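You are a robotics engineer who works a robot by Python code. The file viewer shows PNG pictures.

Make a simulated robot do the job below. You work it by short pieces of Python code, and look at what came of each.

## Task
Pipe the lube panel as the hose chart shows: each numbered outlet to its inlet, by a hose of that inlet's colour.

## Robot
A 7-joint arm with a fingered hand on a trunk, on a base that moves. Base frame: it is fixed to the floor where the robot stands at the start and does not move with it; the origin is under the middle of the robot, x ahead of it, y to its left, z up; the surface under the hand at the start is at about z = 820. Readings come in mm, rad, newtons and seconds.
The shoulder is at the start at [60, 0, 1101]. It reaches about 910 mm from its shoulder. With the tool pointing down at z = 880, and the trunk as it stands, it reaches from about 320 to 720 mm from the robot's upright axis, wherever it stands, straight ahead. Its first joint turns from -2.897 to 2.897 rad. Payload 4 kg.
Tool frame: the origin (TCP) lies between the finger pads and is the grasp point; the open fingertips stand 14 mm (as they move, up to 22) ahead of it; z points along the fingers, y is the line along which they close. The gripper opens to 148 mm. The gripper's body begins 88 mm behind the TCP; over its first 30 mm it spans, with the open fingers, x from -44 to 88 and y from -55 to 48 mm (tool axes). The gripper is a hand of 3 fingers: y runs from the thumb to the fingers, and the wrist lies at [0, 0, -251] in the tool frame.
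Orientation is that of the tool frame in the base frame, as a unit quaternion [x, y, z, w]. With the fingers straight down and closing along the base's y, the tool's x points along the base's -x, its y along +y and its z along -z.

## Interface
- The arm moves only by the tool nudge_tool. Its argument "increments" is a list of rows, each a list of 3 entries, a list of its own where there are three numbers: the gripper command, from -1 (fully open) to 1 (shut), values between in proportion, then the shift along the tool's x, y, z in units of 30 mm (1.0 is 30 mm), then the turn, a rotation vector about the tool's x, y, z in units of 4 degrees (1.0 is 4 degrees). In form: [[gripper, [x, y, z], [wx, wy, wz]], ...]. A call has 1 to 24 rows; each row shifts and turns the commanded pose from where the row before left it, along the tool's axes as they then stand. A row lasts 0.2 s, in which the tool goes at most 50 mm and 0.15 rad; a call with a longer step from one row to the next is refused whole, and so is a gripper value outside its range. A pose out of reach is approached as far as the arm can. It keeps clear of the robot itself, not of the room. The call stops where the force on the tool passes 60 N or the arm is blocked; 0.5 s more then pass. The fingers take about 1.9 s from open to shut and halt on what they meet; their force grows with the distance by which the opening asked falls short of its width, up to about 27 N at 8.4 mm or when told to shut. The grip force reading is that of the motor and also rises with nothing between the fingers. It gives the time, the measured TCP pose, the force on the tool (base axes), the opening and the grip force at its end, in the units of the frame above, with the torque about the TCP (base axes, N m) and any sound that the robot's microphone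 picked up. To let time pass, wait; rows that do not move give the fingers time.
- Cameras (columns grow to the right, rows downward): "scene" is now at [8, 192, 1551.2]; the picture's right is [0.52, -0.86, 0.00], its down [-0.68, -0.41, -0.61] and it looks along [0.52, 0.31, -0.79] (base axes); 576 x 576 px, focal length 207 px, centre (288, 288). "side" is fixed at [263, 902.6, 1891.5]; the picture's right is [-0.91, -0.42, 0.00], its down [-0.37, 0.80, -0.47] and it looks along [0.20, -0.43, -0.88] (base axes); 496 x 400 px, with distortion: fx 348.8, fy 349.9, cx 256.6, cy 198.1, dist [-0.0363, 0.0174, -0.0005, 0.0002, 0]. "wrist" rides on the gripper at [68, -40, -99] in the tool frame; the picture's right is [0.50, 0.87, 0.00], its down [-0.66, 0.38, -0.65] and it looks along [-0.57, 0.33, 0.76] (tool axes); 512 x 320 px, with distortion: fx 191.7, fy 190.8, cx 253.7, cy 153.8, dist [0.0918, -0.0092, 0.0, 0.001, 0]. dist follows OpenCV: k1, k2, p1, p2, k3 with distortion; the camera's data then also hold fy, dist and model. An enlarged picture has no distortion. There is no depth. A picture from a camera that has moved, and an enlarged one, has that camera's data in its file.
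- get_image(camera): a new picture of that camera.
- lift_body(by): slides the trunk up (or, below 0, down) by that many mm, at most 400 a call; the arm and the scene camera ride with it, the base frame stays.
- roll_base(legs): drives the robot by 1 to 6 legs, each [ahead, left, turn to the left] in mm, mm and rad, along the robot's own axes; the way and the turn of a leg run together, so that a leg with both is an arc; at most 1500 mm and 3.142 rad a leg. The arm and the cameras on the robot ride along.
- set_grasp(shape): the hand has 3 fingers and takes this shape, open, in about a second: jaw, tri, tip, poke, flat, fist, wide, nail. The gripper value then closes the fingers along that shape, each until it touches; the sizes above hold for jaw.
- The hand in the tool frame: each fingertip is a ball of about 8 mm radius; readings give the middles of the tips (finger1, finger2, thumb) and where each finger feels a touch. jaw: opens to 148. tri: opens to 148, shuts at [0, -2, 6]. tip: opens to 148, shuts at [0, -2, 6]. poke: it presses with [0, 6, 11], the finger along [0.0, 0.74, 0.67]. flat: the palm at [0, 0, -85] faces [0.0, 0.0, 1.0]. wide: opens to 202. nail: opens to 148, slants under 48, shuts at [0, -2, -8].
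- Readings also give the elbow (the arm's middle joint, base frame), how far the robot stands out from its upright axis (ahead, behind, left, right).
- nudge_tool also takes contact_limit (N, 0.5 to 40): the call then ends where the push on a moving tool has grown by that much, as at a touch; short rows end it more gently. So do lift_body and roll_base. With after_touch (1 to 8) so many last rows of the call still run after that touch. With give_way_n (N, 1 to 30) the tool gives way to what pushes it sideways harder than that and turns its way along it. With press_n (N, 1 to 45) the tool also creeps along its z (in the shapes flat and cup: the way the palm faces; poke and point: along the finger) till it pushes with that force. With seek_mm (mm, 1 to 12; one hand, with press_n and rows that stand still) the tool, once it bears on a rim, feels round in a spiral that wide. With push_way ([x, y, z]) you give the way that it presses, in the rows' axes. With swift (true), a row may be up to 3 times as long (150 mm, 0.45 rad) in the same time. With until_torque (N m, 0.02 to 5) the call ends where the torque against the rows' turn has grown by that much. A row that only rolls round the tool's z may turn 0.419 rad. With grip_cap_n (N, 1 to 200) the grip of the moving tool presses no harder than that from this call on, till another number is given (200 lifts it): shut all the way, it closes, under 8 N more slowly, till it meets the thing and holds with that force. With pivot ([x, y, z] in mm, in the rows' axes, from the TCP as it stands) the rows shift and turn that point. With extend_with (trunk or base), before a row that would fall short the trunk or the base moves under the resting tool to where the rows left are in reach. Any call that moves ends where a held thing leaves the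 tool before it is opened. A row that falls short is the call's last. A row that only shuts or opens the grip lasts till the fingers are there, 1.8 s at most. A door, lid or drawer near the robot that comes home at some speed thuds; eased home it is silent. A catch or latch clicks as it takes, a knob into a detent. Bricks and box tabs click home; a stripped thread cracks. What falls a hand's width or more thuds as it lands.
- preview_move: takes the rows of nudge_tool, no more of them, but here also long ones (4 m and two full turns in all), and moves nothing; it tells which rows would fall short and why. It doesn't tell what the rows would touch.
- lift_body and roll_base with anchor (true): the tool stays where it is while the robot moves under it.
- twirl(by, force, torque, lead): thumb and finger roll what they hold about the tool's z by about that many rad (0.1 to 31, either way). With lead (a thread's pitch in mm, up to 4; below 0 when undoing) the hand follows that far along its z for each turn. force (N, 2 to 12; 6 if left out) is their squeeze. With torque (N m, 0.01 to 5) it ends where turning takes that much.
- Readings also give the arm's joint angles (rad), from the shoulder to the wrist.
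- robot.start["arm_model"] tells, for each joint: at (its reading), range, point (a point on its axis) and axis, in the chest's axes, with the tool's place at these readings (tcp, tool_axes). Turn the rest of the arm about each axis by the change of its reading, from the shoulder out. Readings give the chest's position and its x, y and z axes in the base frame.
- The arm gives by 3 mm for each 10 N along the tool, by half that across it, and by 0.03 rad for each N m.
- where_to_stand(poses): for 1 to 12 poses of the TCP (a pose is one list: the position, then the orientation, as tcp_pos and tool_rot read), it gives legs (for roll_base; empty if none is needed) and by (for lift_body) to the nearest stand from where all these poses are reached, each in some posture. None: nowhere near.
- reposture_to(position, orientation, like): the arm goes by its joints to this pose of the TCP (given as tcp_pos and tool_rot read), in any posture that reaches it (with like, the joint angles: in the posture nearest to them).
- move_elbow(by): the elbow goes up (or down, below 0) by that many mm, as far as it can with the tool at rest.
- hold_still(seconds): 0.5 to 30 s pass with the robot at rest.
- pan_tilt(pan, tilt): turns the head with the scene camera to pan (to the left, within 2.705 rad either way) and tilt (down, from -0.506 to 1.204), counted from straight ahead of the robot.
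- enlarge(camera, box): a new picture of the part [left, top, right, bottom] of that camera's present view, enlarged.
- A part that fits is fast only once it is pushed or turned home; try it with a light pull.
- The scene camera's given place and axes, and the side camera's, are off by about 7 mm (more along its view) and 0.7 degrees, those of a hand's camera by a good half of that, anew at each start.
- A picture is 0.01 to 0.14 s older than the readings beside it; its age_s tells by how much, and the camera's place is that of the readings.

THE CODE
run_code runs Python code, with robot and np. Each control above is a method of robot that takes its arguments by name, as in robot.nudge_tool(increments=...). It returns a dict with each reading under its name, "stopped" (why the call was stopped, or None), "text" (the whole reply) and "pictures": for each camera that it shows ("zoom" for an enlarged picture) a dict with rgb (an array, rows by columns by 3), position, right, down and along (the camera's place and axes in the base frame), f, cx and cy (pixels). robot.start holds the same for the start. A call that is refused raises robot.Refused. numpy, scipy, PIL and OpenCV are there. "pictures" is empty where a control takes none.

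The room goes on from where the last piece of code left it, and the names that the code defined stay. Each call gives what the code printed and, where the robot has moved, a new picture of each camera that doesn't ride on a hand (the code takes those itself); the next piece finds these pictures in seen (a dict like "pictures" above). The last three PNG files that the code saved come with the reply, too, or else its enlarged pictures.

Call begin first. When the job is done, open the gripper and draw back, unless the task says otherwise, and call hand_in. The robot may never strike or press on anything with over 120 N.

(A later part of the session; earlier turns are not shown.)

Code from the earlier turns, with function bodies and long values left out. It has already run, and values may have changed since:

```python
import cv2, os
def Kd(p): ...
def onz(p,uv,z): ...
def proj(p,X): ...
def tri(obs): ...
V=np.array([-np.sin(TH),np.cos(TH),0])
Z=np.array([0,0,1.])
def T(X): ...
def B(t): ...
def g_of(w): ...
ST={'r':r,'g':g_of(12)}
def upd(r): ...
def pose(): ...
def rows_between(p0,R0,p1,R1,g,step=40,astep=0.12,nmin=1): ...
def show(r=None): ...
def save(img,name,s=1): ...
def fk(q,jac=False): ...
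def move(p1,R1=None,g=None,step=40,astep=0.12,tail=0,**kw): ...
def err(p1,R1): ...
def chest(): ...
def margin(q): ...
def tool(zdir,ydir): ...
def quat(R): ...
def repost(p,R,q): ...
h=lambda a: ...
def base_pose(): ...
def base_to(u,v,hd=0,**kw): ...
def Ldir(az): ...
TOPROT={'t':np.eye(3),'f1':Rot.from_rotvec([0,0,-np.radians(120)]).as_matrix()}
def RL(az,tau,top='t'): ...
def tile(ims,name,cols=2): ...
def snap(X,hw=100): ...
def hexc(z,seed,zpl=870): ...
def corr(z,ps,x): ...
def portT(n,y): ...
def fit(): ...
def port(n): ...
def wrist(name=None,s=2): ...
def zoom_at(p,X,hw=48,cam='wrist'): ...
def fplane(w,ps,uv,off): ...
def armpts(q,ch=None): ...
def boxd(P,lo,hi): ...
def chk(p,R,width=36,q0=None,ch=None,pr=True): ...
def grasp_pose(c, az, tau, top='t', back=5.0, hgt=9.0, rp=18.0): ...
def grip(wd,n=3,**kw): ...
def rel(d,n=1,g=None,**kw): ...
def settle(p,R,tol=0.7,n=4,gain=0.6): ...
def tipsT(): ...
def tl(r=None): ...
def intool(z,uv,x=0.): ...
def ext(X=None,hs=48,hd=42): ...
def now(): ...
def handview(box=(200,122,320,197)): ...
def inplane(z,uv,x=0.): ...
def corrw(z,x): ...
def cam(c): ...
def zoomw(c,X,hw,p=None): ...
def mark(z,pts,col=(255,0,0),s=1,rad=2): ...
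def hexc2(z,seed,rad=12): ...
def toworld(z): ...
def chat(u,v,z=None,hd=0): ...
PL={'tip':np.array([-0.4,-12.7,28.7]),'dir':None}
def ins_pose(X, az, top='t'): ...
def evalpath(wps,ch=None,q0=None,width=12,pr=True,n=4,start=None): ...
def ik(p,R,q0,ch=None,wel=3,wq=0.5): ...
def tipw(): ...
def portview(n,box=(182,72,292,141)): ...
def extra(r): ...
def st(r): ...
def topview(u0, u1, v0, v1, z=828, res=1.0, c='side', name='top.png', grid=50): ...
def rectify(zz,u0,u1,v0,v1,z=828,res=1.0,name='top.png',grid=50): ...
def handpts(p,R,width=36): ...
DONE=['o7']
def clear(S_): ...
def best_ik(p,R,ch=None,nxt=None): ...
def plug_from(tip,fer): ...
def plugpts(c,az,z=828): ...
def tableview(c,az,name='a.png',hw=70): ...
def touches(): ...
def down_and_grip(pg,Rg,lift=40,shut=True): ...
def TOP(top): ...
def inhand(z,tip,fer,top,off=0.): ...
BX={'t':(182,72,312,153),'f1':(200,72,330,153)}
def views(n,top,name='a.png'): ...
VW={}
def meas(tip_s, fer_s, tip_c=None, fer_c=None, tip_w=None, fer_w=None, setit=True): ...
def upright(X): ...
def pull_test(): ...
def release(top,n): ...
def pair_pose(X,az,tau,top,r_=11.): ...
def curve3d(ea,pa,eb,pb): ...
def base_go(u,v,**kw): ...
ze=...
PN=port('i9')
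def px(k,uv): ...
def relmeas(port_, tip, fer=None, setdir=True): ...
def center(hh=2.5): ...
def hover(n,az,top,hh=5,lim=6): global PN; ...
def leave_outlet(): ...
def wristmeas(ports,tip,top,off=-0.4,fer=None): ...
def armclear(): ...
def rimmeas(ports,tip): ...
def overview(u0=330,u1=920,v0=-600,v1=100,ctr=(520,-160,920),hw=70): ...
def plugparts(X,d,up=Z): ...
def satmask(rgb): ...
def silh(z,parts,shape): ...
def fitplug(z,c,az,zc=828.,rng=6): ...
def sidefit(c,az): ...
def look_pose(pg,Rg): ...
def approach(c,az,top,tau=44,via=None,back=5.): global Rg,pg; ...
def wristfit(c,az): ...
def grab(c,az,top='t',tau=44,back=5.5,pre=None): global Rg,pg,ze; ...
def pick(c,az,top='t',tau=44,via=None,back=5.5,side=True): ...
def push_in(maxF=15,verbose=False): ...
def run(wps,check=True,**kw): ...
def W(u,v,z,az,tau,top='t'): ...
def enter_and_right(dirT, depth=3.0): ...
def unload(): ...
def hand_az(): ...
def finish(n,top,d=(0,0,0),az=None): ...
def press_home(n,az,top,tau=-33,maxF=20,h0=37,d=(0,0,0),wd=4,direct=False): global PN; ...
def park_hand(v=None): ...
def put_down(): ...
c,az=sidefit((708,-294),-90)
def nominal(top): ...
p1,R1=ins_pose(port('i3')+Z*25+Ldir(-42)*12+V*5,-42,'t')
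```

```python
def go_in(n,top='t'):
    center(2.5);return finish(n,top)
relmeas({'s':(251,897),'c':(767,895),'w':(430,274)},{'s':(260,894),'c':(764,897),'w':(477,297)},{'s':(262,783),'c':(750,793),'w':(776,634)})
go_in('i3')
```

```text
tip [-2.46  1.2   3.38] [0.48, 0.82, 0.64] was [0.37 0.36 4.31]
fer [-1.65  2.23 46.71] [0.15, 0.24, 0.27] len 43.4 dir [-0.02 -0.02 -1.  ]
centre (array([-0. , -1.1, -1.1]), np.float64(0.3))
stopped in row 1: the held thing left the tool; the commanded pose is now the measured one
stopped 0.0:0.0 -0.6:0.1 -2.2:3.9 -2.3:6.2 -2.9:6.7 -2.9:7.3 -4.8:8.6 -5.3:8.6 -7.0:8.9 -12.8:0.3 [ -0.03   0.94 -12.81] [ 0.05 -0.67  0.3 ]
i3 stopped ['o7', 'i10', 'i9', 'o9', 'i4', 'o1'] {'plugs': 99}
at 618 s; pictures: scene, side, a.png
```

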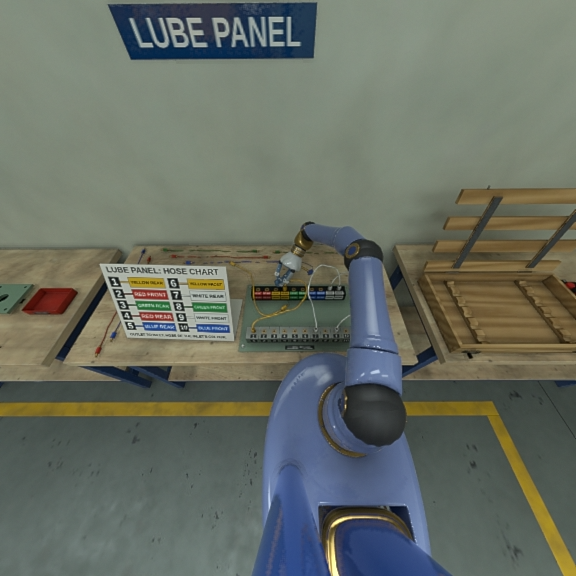

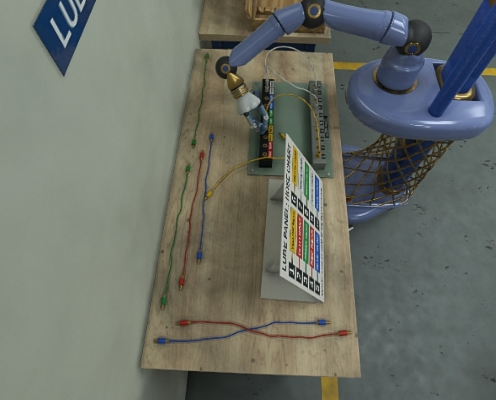

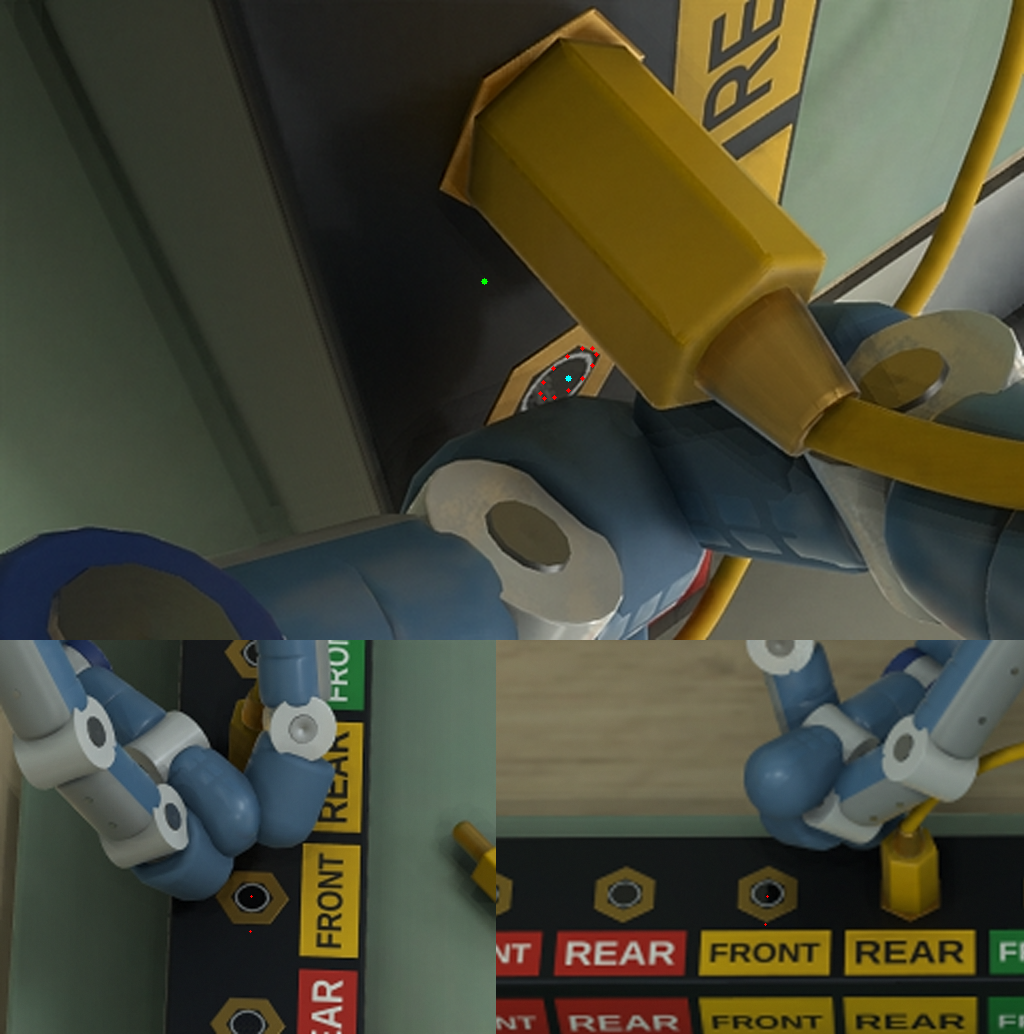

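```python
grip(15,2);rel(Ldir(-42)*25+Z*30,3)
run([W(660,-90,990,-55,-15),W(650,-130,1180,-80,5),W(470,-400,1230,-130,0)],step=30)
overview(330,920,-350,350,ctr=(560,0,880))
```

```text
t 630.1 T [ 469.26 -397.87 1230.8 ] F(T) [0.43 0.25 0.9 ] w 14.8 ff 0.0 stop None q [0.431, 0.042, 0.082, 1.642, -0.007, 1.463, -1.216]
at 630 s; pictures: scene, side, a.png
```

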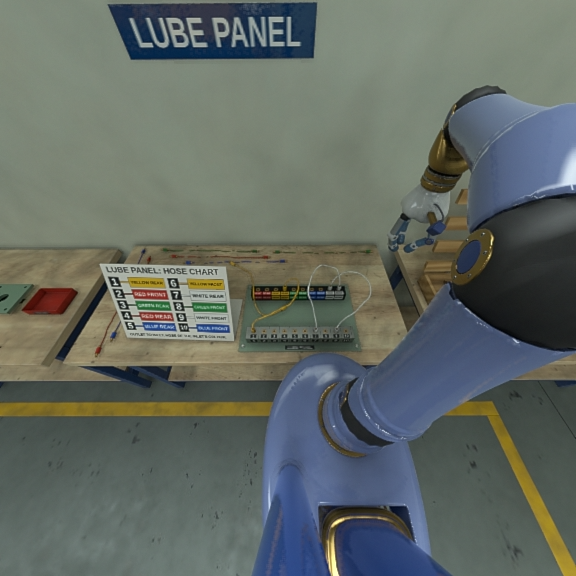

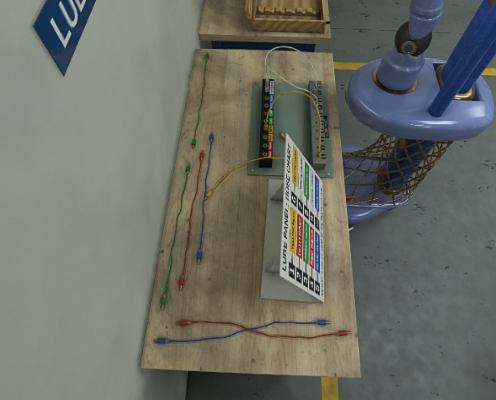

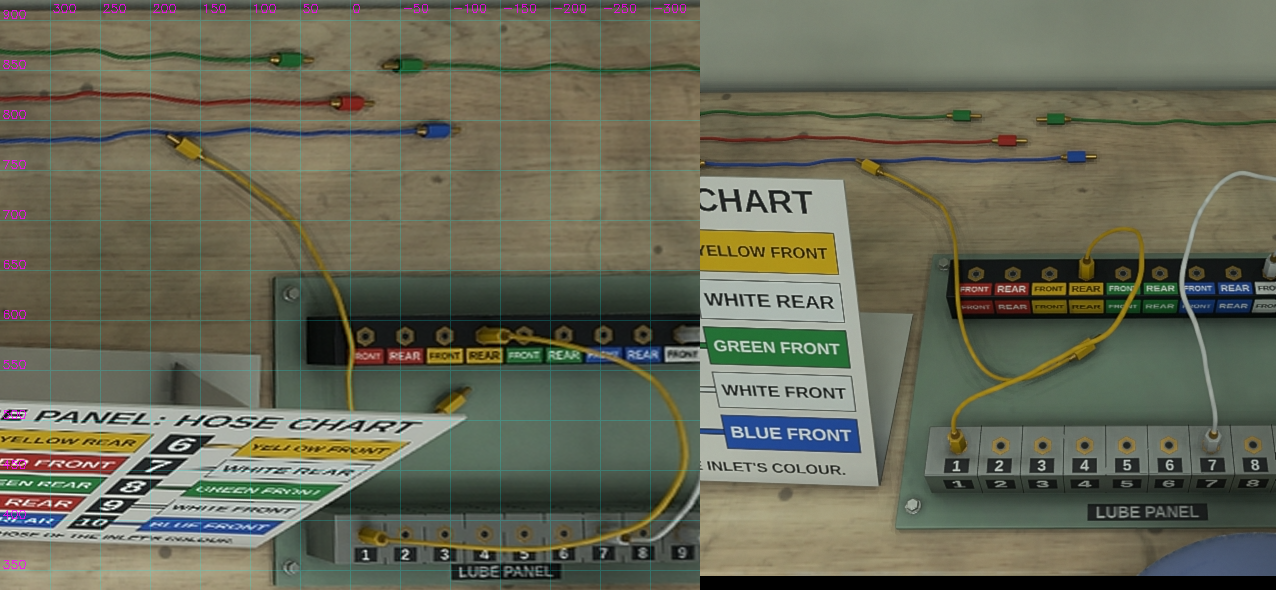

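```python
base_go(58,-200)
pick((771,162),55,'t',via=(640,0,1220))
```

```text
base (array([  58.19, -200.53, 1147.8 ]), np.float64(0.0004282138309942147)) None [130.9, -163.3, 0.39]
side fit [771.35 163.17] 57.8 q 0.75
[770. 160. 970.] [-0.37  1.02 -0.    1.12  0.94  0.54  1.79] m 0.94 e 0.2 {}
[770. 160. 840.] [-0.37  1.28  0.    1.02  1.2   0.46  1.49] m 0.78 e 0.4 {'h_table': 0}
t 640.0 T [785.23 133.68 877.1 ] F(T) [-0.22 -0.02  0.2 ] w 39.3 ff 0.0 stop None q [-0.236, 1.216, 0.166, 1.038, 0.89, 0.449, 1.651]
{'plugs': 99}
wrist fit [772.39 163.82] 58.2 q 0.88 shift [1.04 0.65]
down [1.38 0.96 2.33] [-0.08 -0.72  1.8 ] None tips z [831.69 832.13 852.26]
held: w 4.4 ff 26.8 [[10.2, 3.5, 5.3], [-11.2, 3.3, 5.3], [-0.5, -0.7, 2.5]] [[5.2, 4.1, 9.4], [-7.2, 5.4, 10.9], None] None
at 653 s; pictures: scene, side, a.png
```

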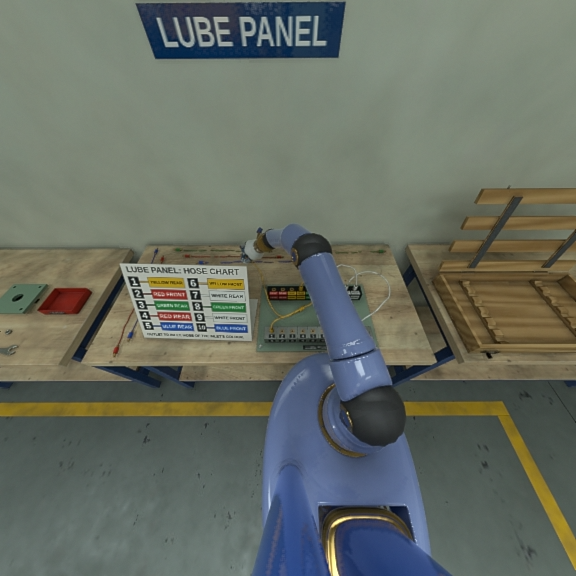

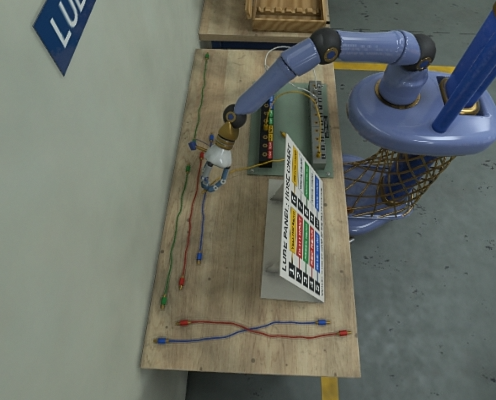

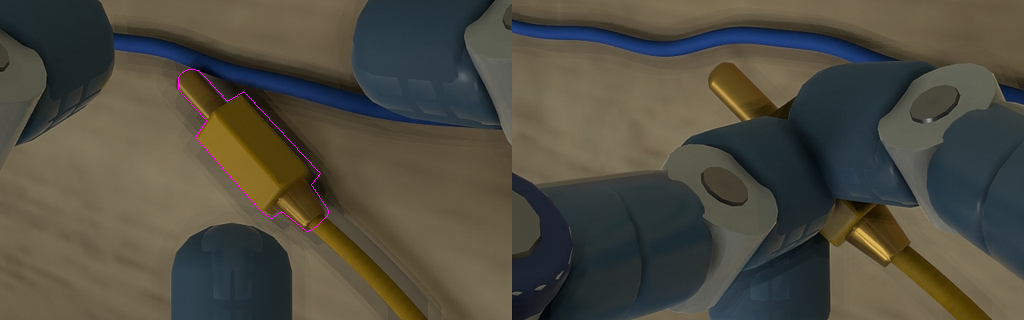

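```python
run([W(740,110,950,55,45),W(680,50,1110,50,55),W(610,10,1280,45,70),W(600,0,1400,45,75)],step=18);now();tl()
e1=zoomw('scene',B([580,-20,1000]),90);e2=zoomw('side',B([580,-20,1000]),90);tile([e1,e2],'a.png')
```

```text
t 662.1 T [ 598.5    -1.99 1400.2 ] F(T) [-0.55  0.23 -0.2 ] w 4.4 ff 27.1 stop None q [0.731, -0.202, 0.698, 1.894, 1.497, 0.84, 1.581]
  tips [[9.6, 2.4, 6.3], [-11.2, 3.3, 5.3], [0.1, 0.0, 0.5]] touch [[5.4, 5.6, 10.6], [-5.9, 4.1, 11.1], None] []
at 663 s; pictures: scene, side, a.png
```

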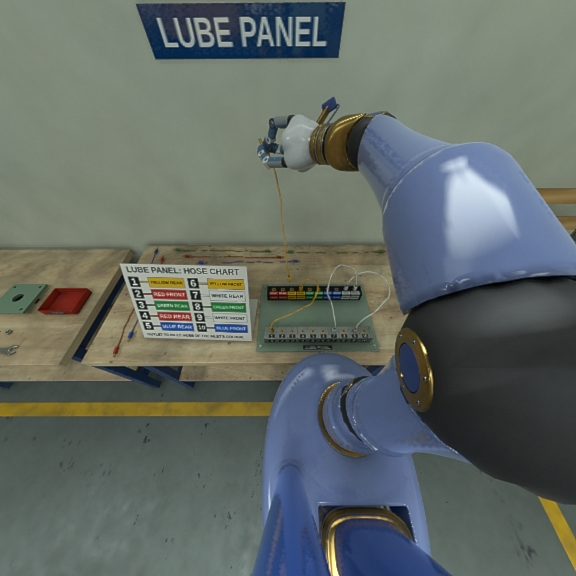

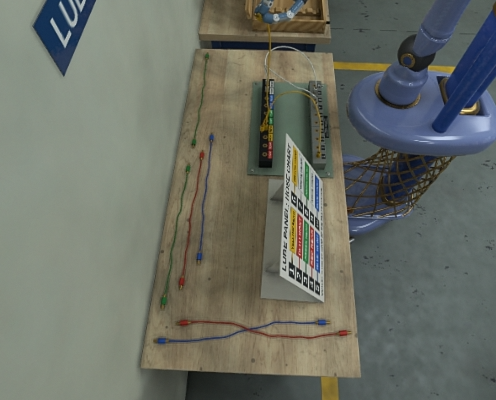

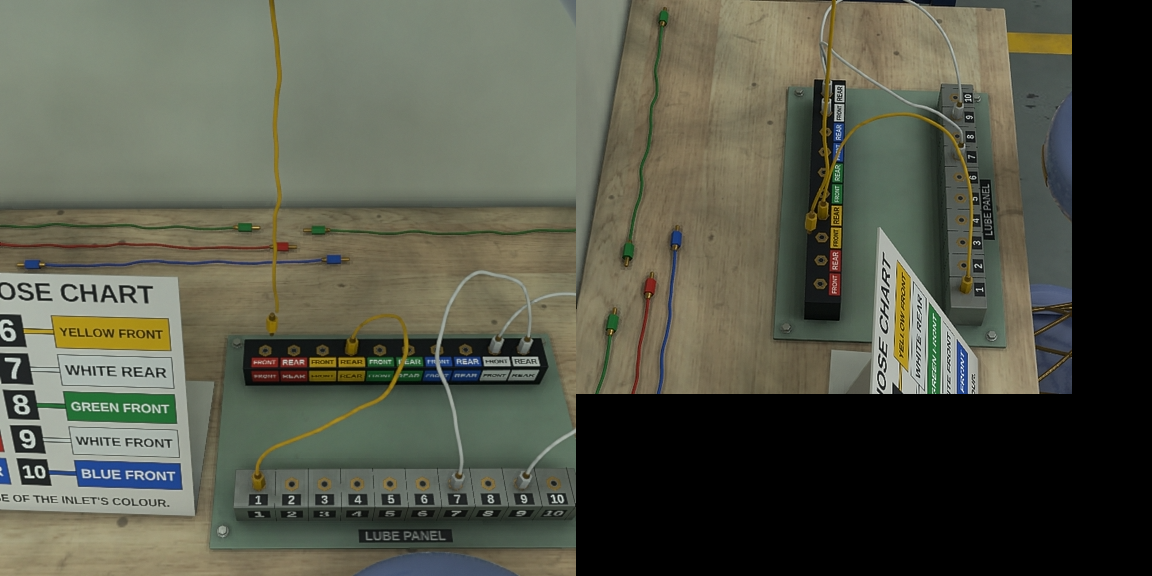

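```python
run([W(715,0,1400,45,75),W(715,-310,1380,45,75)],step=12);upd(robot.hold_still(seconds=1.5))
run([W(715,-310,1312,45,75),W(715,-285,1280,48,72),W(714,-190,1200,55,65),W(712,-50,1070,70,52),W(710,70,940,85,44),W(708,125,865,88,42)],step=15)
put_down();run([W(700,60,1000,85,35),W(620,-150,1220,70,10)],step=30)
_=topview(600,920,-450,250,res=.8,name='a.png')
```

```text
t 675.1 T [ 714.16 -309.13 1380.8 ] F(T) [-0.29  0.88  0.4 ] w 4.4 ff 27.2 stop None q [0.935, 0.524, 0.592, 1.154, 1.009, 1.19, 1.655]
t 691.1 T [709.19 124.91 865.3 ] F(T) [ 0.42  1.02 -0.4 ] w 4.4 ff 26.9 stop None q [-0.075, 1.276, 0.407, 0.993, 0.466, 0.792, 1.461]
put [0.11 0.28 0.2 ] True [835.29 836.51 839.65]
t 700.6 T [ 619.42 -148.77 1219.1 ] F(T) [-0.32 -0.52 -0.1 ] w 31.2 ff 0.0 stop None q [0.003, 0.387, 0.038, 1.232, 0.147, 1.456, 1.936]
at 701 s; pictures: scene, side, a.png
```

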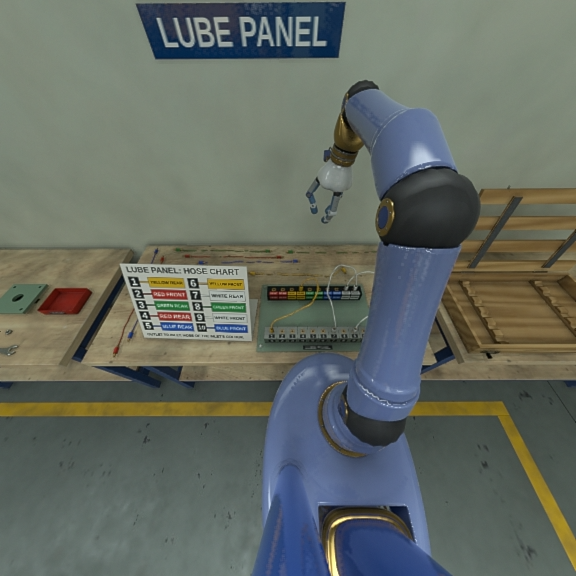

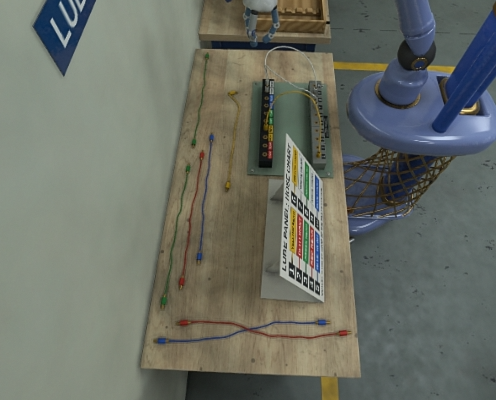

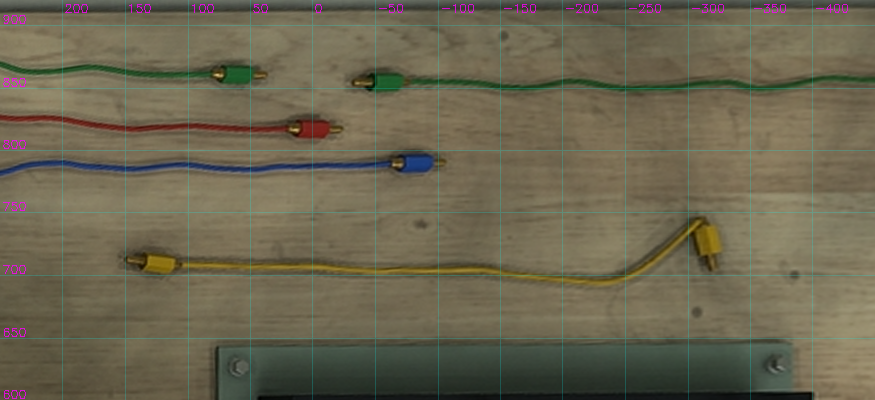

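```python
pick((709,124),87,'t',via=(640,0,1220))
p,R=pose();run([(B([712,205,862]),R)],step=10)
im,_=topview(600,920,-450,250,res=.8,name='b.png')
```

```text
side fit [709.72 125.8 ] 83.2 q 0.80
[709. 123. 970.] [-0.26  0.99  0.    1.18  0.96  0.91  1.35] m 0.85 e 0.2 {}
[709. 123. 840.] [-0.26  1.25  0.    1.09  1.09  0.82  1.16] m 0.81 e 0.4 {'h_table': 0}
t 706.7 T [733.64 101.9  875.7 ] F(T) [-0.16  0.39  0.3 ] w 40.9 ff 0.1 stop None q [-0.157, 1.236, 0.124, 0.99, 0.853, 0.86, 1.318]
{'plugs': 99}
wrist fit [708.98 126.13] 83.8 q 0.87 shift [-0.73  0.34]
down [ 0.06  1.29 -0.37] [-0.6 -0.4  1.8] [[721.3, 124.8, 821.5], [696.6, 127.1, 820.6], None] tips z [829.08 829.45 848.82]
held: w 5.2 ff 26.3 [[10.8, 3.5, 4.9], [-10.2, 5.0, 4.9], [-0.2, -0.2, 2.4]] [[6.2, 5.5, 10.7], [-5.7, 6.9, 9.0], [0.1, 2.1, 6.4]] None
t 723.8 T [711.23 205.36 863.  ] F(T) [ 0.23 -0.75  0.1 ] w 5.6 ff 27.2 stop None q [-0.328, 1.307, 0.133, 0.887, 0.852, 0.771, 1.44]
at 724 s; pictures: scene, side, a.png, b.png
```

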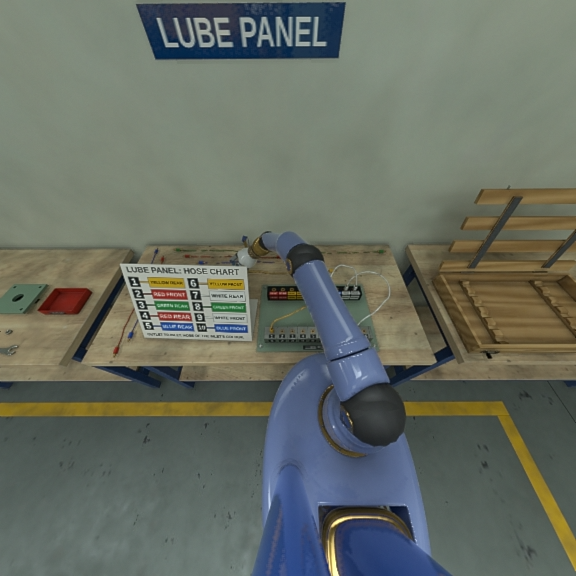

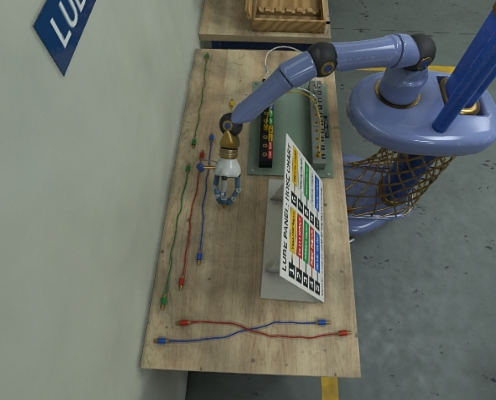

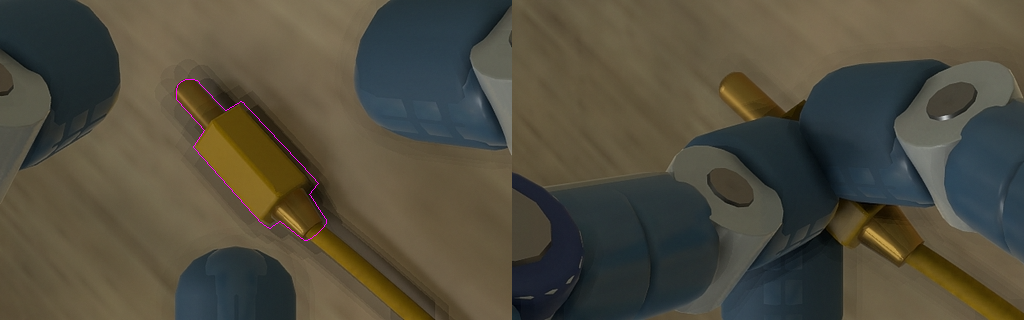

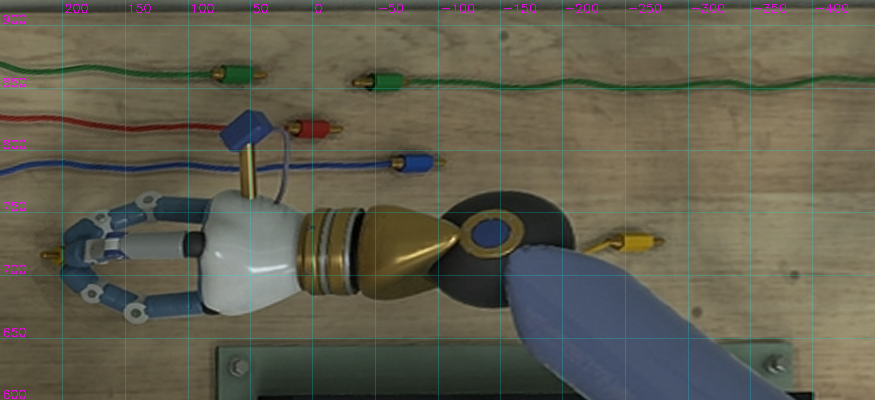

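```python
put_down();run([W(700,100,1000,85,35),W(600,-100,1220,90,10)],step=30)
park_hand();base_go(58,-270)
pick((726,-258),-88,'t',via=(620,-250,1220))
```

```text
put [0.19 0.46 0.1 ] True [837.16 835.73 841.05]
t 733.4 T [ 598.64  -99.89 1220.  ] F(T) [-1.4 -0.5  0.4] w 30.5 ff 0.1 stop None q [-0.26, 0.393, -0.216, 1.234, 0.26, 1.518, 1.616]
base (array([  58.48, -270.9 , 1147.8 ]), np.float64(-0.09742559297451983)) None [158.5, -226.8, 0.395]
side fit [ 726.06 -253.84] -88.8 q 0.76
[ 726. -251.  970.] [-0.32  1.16 -0.01  0.82 -0.73  1.46 -1.08] m 0.41 e 0.5 {}
[ 726. -251.  840.] [-0.31  1.43 -0.    0.69 -0.75  1.36 -0.99] m 0.58 e 0.9 {'h_table': 0}
t 745.6 T [ 700.43 -233.84  876.6 ] F(T) [-0.25  0.97 -0.7 ] w 40.3 ff 0.0 stop None q [-0.384, 1.26, -0.072, 0.932, -0.675, 1.309, -0.941]
{'plugs': 99}
wrist fit [ 725.58 -252.52] -89.7 q 0.84 shift [-0.48  1.32]
down [ 0.38 -0.28 -1.57] [-0.44  0.51  1.5 ] [[713.0, -251.6, 818.7], [737.6, -251.2, 818.8], None] tips z [828.23 828.   847.58]
held: w 5.5 ff 26.3 [[11.7, 4.3, 5.5], [-11.1, 4.1, 4.7], [-0.3, -0.5, 2.1]] [[5.9, 6.3, 10.8], [-5.6, 6.6, 11.0], [-0.5, 2.2, 5.6]] None
at 761 s; pictures: scene, side, a.png
```

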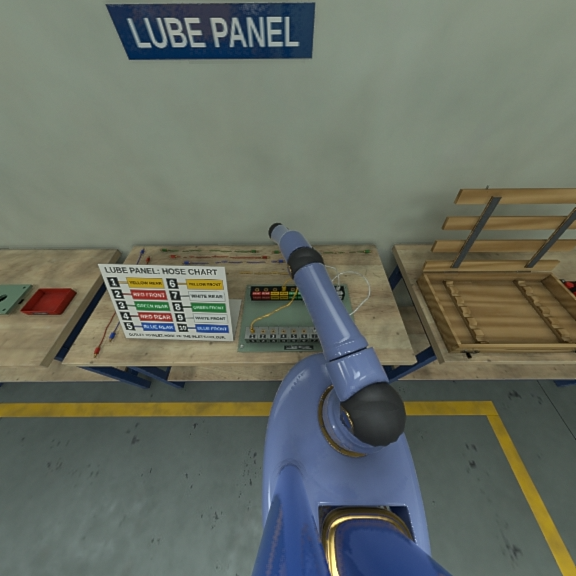

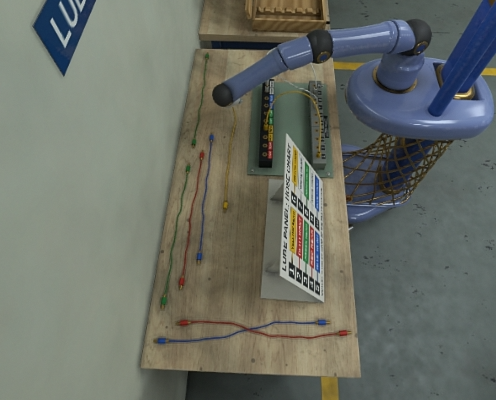

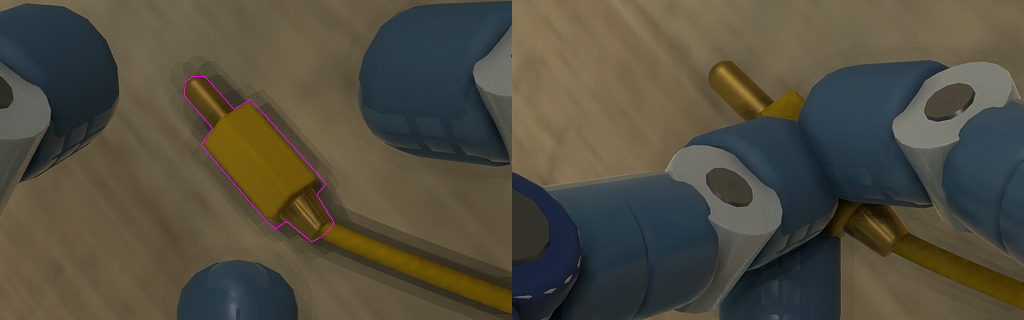

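```python
def center(hh=2.5):
    p1,R1=upright(PN+Z*hh);settle(p1,R1,tol=1.2,n=3)
    for i in range(10):
        e=tipw()-(PN+Z*hh)
        if np.linalg.norm(e[:2])<.45 and abs(e[2])<1.2: break
        rel(-e*np.array([.55,.55,.4]),1)
    print('centre',T(tipw()-PN),i)
def push_in(maxF=15,verbose=False):
    log=[];Fm=0;now();F=np.zeros(3);state='?';d=T(tipw()-PN)
    for i in range(30):
        if d[2]>-1 and F[2]<1.5: lat=-0.45*np.array([d[0],d[1],0])
        else:
            lat=np.array([F[0],F[1],0.]);lat=lat*0.13 if np.linalg.norm(lat)>1.6 else lat*0
        r=rel(-Z*(1.0 if d[2]>-3 else 1.5)+B(lat),1);F=T(r['ft_force']);d=T(tipw()-PN);log.append((round(d[2],1),round(F[2],1)))
        if d[2]>-1.5: dl=d
        if r.get('heard'):
            print('heard',r['heard'],'at',d,F)
            if 'snap' in r['heard']: state='snap';break
        if r['stopped']: print(r['stopped']);state='stopped';break
        if F[2]>4.4 and d[2]>-4: state='rim';break
        if F[2]>6.5 and d[2]>-6: state='rim';break
        Fm=max(Fm,F[2])
        if Fm>7.5 and F[2]<Fm-5: state='slip';break
        if F[2]>maxF or d[2]<-17: state='nosnap';break
    print(state,' '.join('%.1f:%.1f'%x for x in log),d,F)
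    return state
PL['tip'],PL['dir']=inhand(ze,(205,68),(385,248),'t',off=-0.4)
p1,R1=ins_pose(port('i3')+Z*25+Ldir(-42)*12+V*5,-42,'t')
run([W(720,-270,990,-90,25),W(700,-130,1030,-70,-5),W(650,-70,970,-50,-28),(p1,R1)])
hover('i3',-42,'t')
```

```text
tip [ -0.4  -13.77  26.72] len 43.3 angle 38.7
t 767.2 T [602.87 -72.96 924.3 ] F(T) [1.14 0.93 0.9 ] w 5.2 ff 26.6 stop None q [0.138, 1.368, 0.681, 0.803, 0.042, 1.628, -2.18]
(array([ 0.4, -0.1,  0.2]), np.float64(0.2))
t 772.4 T [593.   -69.09 904.  ] F(T) [0.12 0.82 0.4 ] w 5.2 ff 27.0 stop None q [0.147, 1.377, 0.674, 0.862, 0.033, 1.573, -2.197]
  tips [[11.7, 4.3, 5.5], [-9.5, 4.6, 5.2], [-0.6, 1.3, 1.9]] touch [[6.0, 6.4, 10.6], [-5.9, 6.2, 10.0], [0.2, 2.3, 6.0]] []
[0.37 0.02 5.38]
at 773 s; pictures: scene, side, a.png
```

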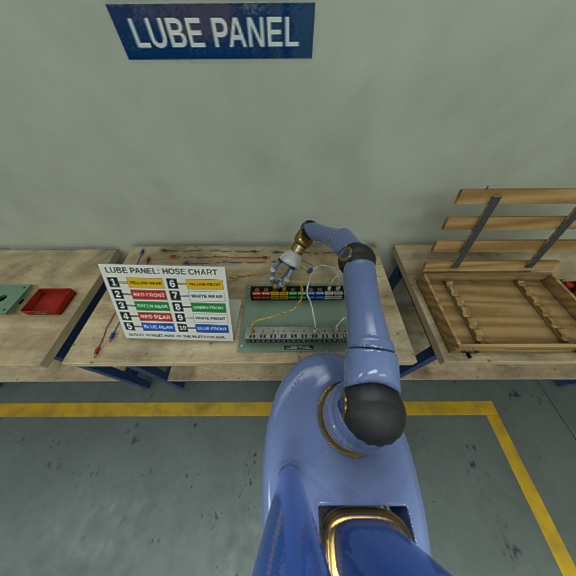

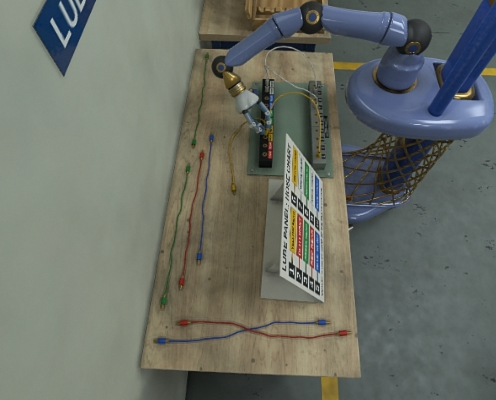

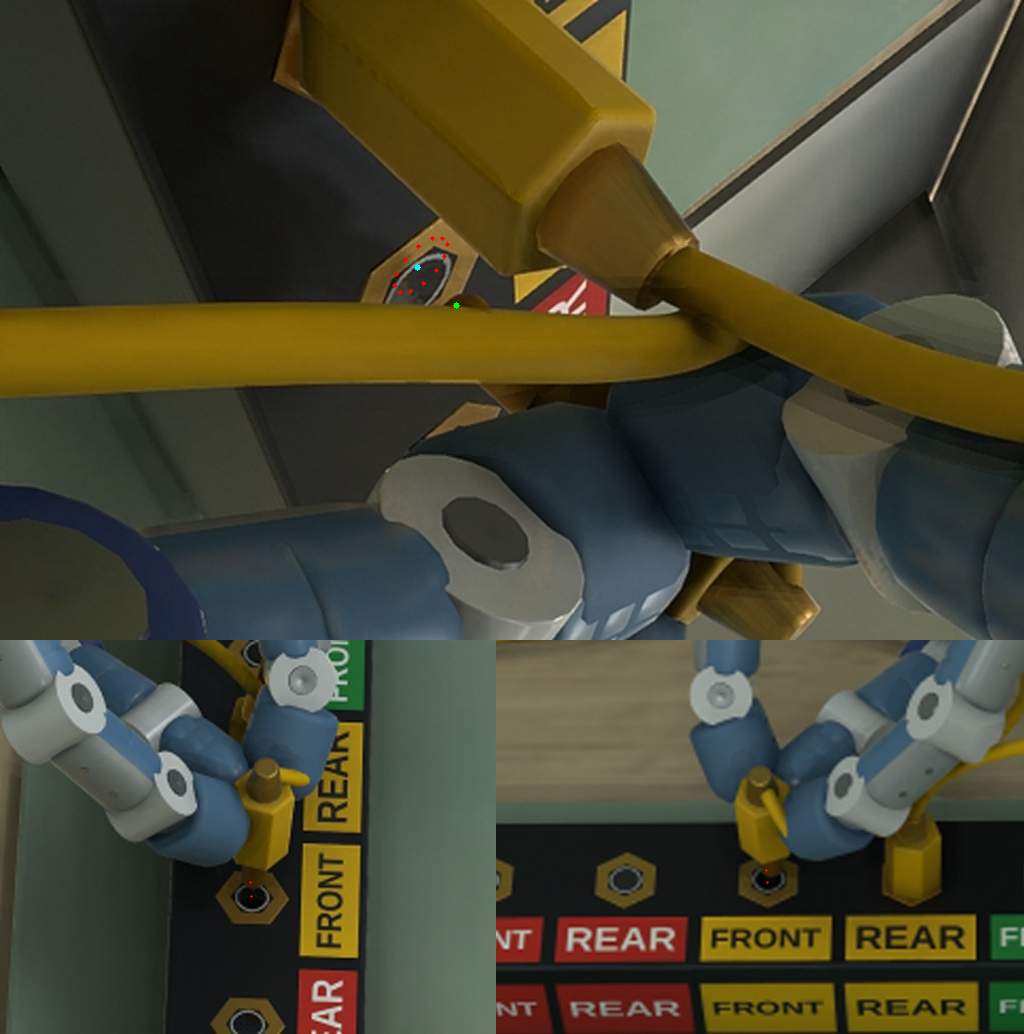

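```python
def closeups(name='a.png',half=42,s=6):
    now();ims=[]
    z=toworld(handview(BX['t']));VW['z']=z
    for c_ in('side','scene'):
        e=zoomw(c_,PN+Z*20,16);VW['e2' if c_=='side' else 'e1']=e;uv=proj(e,PN+Z*3)[0].round().astype(int)
        ims.append(cv2.resize(e['rgb'][uv[1]-half:uv[1]+half,uv[0]-half:uv[0]+half],None,fx=s,fy=s,interpolation=cv2.INTER_CUBIC))
    uv=proj(z,PN+Z*2)[0].round().astype(int);ims.append(cv2.resize(z['rgb'][max(0,uv[1]-63):uv[1]+63,max(0,uv[0]-50):uv[0]+50],None,fx=4,fy=4,interpolation=cv2.INTER_CUBIC))
    ims=[np.clip(255*(i/255.)**.7,0,255).astype(np.uint8) for i in ims]
    tile(ims,name,3);print('tip',T(tipw()-PN))
relmeas({'s':(251,897),'c':(768,880)},{'s':(253,886),'c':(770,879)},{'s':(266,766),'c':(759,776)})
center(2.0);closeups()
```

```text
tip [-0.77 -0.99  2.3 ] [0.72, 0.72] was [0.37 0.02 5.38]
fer [-2.52 -0.3  49.43] [0.21, 0.21] len 47.2 dir [ 0.04 -0.01 -1.  ]
centre [ 0.04 -0.43  1.86] 1
tip [ 0.04 -0.43  1.76]
at 779 s; pictures: scene, side, a.png
```

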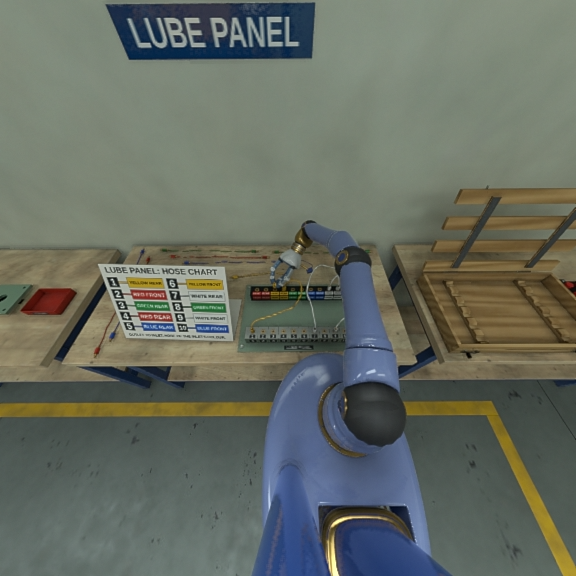

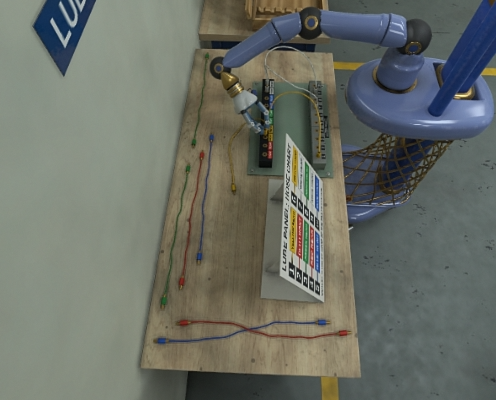

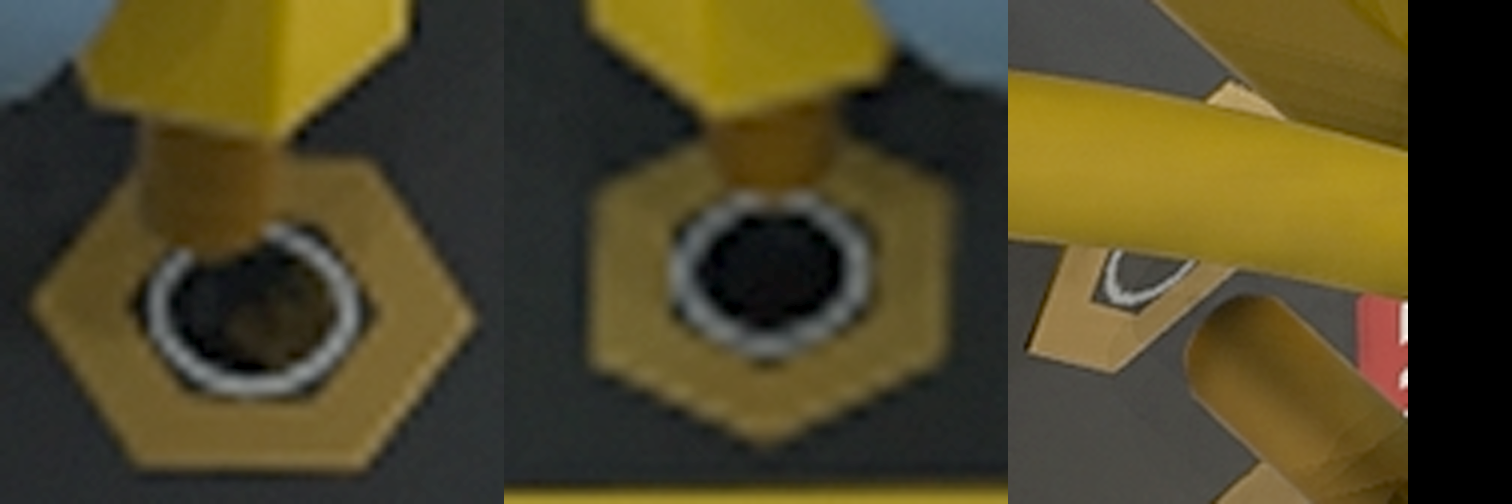

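```python
def shift_est(du,dv,dz=0):
    # the tip really lies (du,dv,dz) from where the readings put it
    PL['tip']=PL['tip']+pose()[1].T@B([du,dv,dz])
def search(rmax=3.3):
    for i in range(4):
        if T(ST['r']['ft_force'])[2]<3.2: break
        rel(Z*0.6,1)
    z0=tipw()[2];pts=[]
    for rr in(1.4,2.4,rmax):
        n=int(2*np.pi*rr/1.2);pts+=[rr*Ldir(360*k/n) for k in range(n)]
    prev=np.zeros(3);F=T(ST['r']['ft_force'])
    for k,q_ in enumerate(pts):
        dz=np.clip((F[2]-3.0)*0.25,-0.8,0.8)
        r=rel(q_-prev+Z*dz,1);prev=q_;F=T(r['ft_force'])
        if r['stopped']: print(r['stopped']);return False
        if tipw()[2]<z0-2.6: print('found at',k,T(q_),T(tipw()-PN),F);return True
    rel(-prev+Z*4,2);print('not found');return False
shift_est(2.1-0.04,-0.2+0.43,2.5);center(2.0);closeups()
```

```text
centre [0.29 0.33 1.17] 9
tip [0.25 0.24 1.07]
at 786 s; pictures: scene, side, a.png
```

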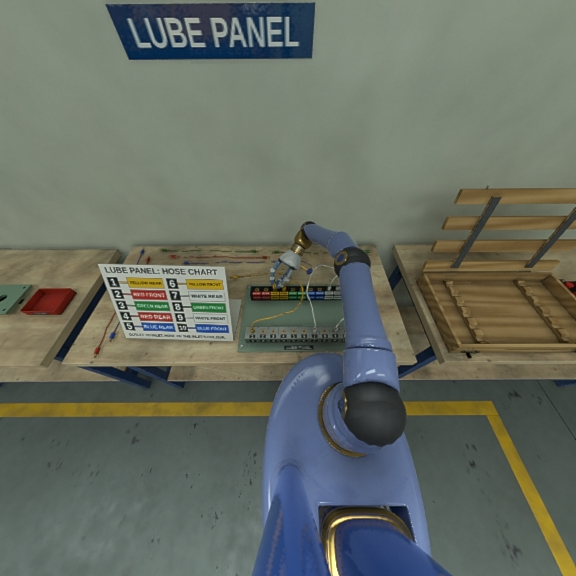

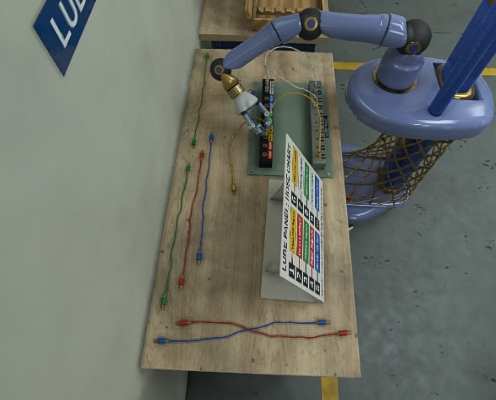

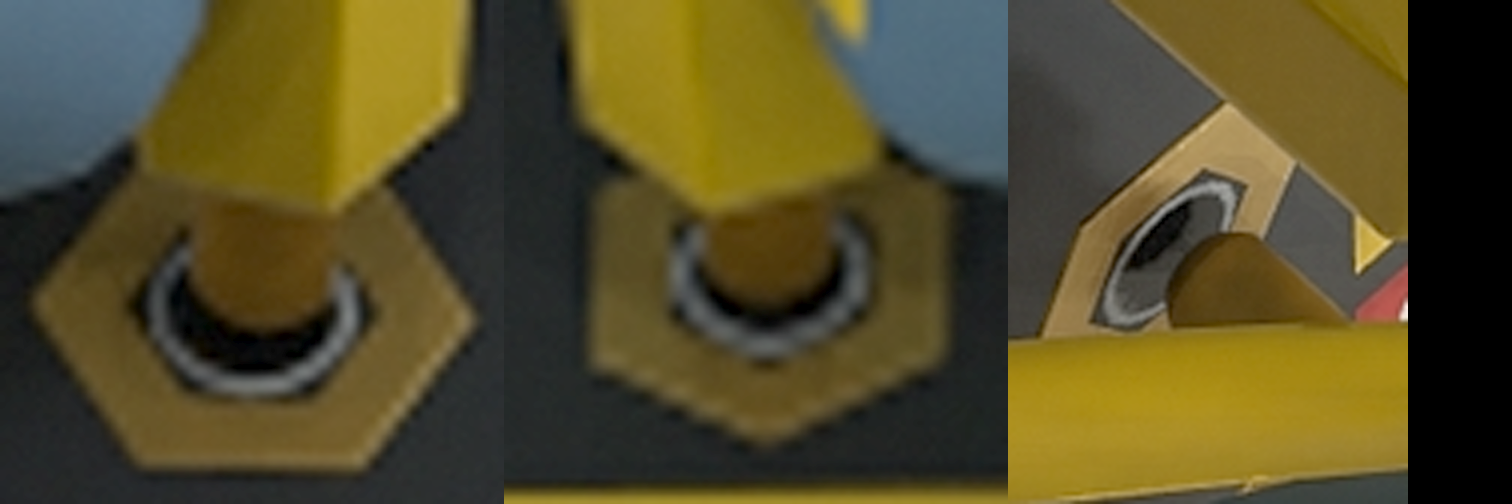

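```python
def finish(n,top,d=(0,0,0),az=None):
    az=hand_az() if az is None else az
    s_=push_in()
    if s_=='rim' and search():
        e=T(tipw()-PN);shift_est(-e[0],-e[1],min(0,-4.1-e[2]));s_=push_in()
    if s_=='snap':
        if pull_test(): release(top,n)
    elif s_ in('slip','nosnap'):
        unload();release(top,n);DONE.remove(n);now()
        s_='pressed' if press_home(n,az,top,d=d) else 'press failed'
    views(n,top);print(n,s_,DONE,armclear());return s_
shift_est(-0.3-.25,-.24);finish('i3','t')
```

```text
heard snap at [ -0.12  -1.14 -15.7 ] [ 1.93 -1.34 14.  ]
snap 1.1:0.6 -1.2:-0.3 -1.2:0.5 -1.2:0.8 -2.9:1.1 -4.2:0.4 -4.2:2.5 -6.4:4.6 -7.9:4.1 -9.1:5.9 -8.3:5.3 -9.6:7.7 -10.9:10.7 -11.8:11.6 -12.4:12.2 -13.6:14.6 -14.6:13.2 -15.7:14.0 [ -0.12  -1.14 -15.7 ] [ 1.93 -1.34 14.  ]
pull [-0.58 -0.09 -5.  ] rose 1.2 True None
released i3 [ 0.22  0.02 -0.8 ] None
i3 snap ['o7', 'i10', 'i9', 'o9', 'i4', 'o1', 'i3'] {'wall': 96, 'plugs': 99}
at 803 s; pictures: scene, side, a.png
```

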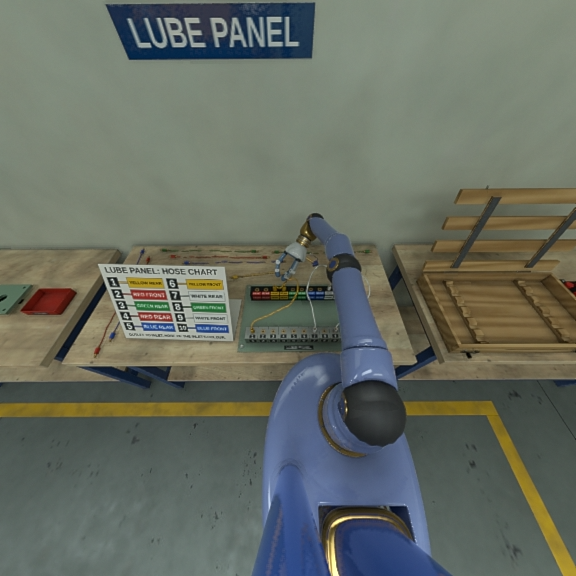

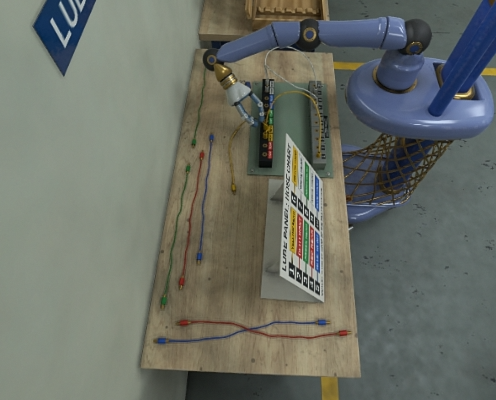

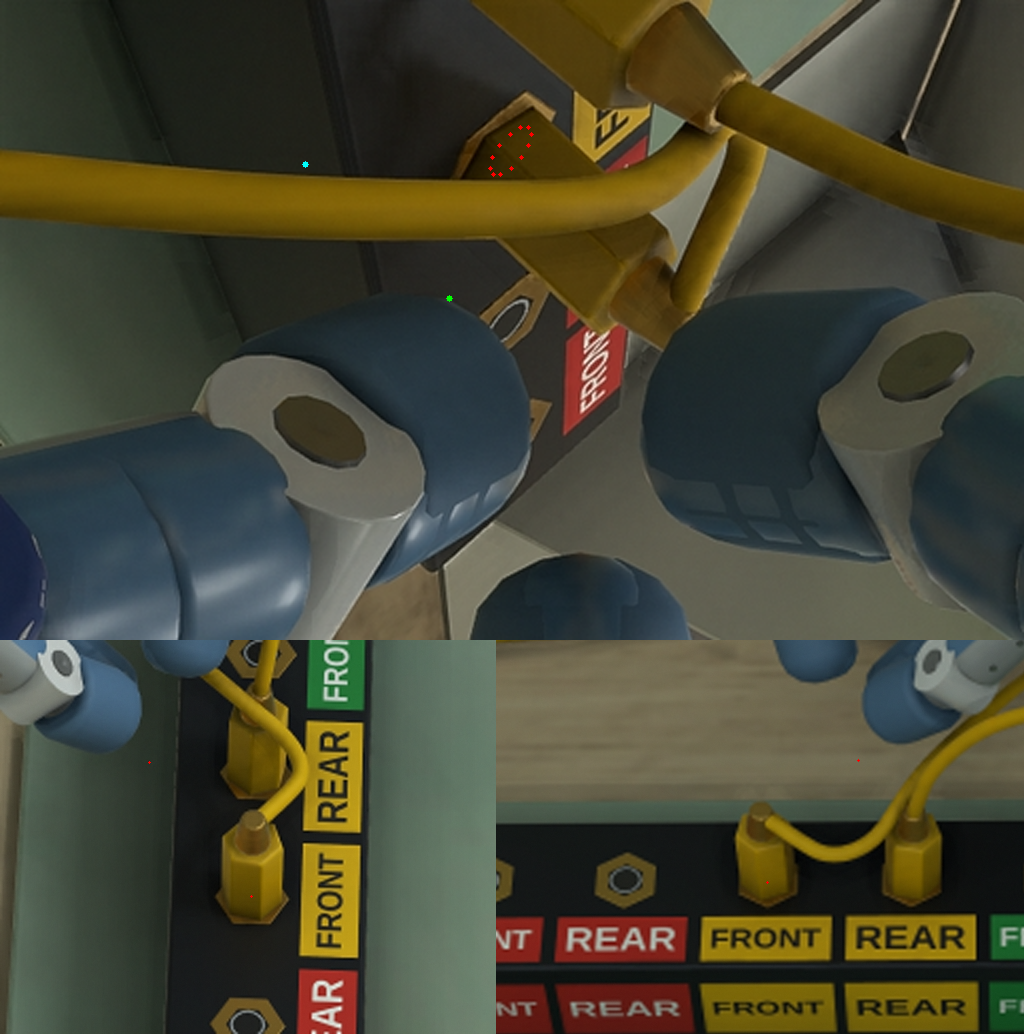

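```python
run([W(665,-100,1000,-55,-15),W(650,-130,1180,-80,5),W(470,-400,1230,-130,0)],step=25)
overview(330,920,-350,350,ctr=(560,-60,900))
```

```text
t 810.0 T [ 468.35 -400.08 1227.4 ] F(T) [ 0.3  0.2 -0.1] w 13.0 ff 0.0 stop None q [0.387, 0.037, 0.035, 1.656, 0.005, 1.452, -1.223]
at 810 s; pictures: scene, side, a.png
```

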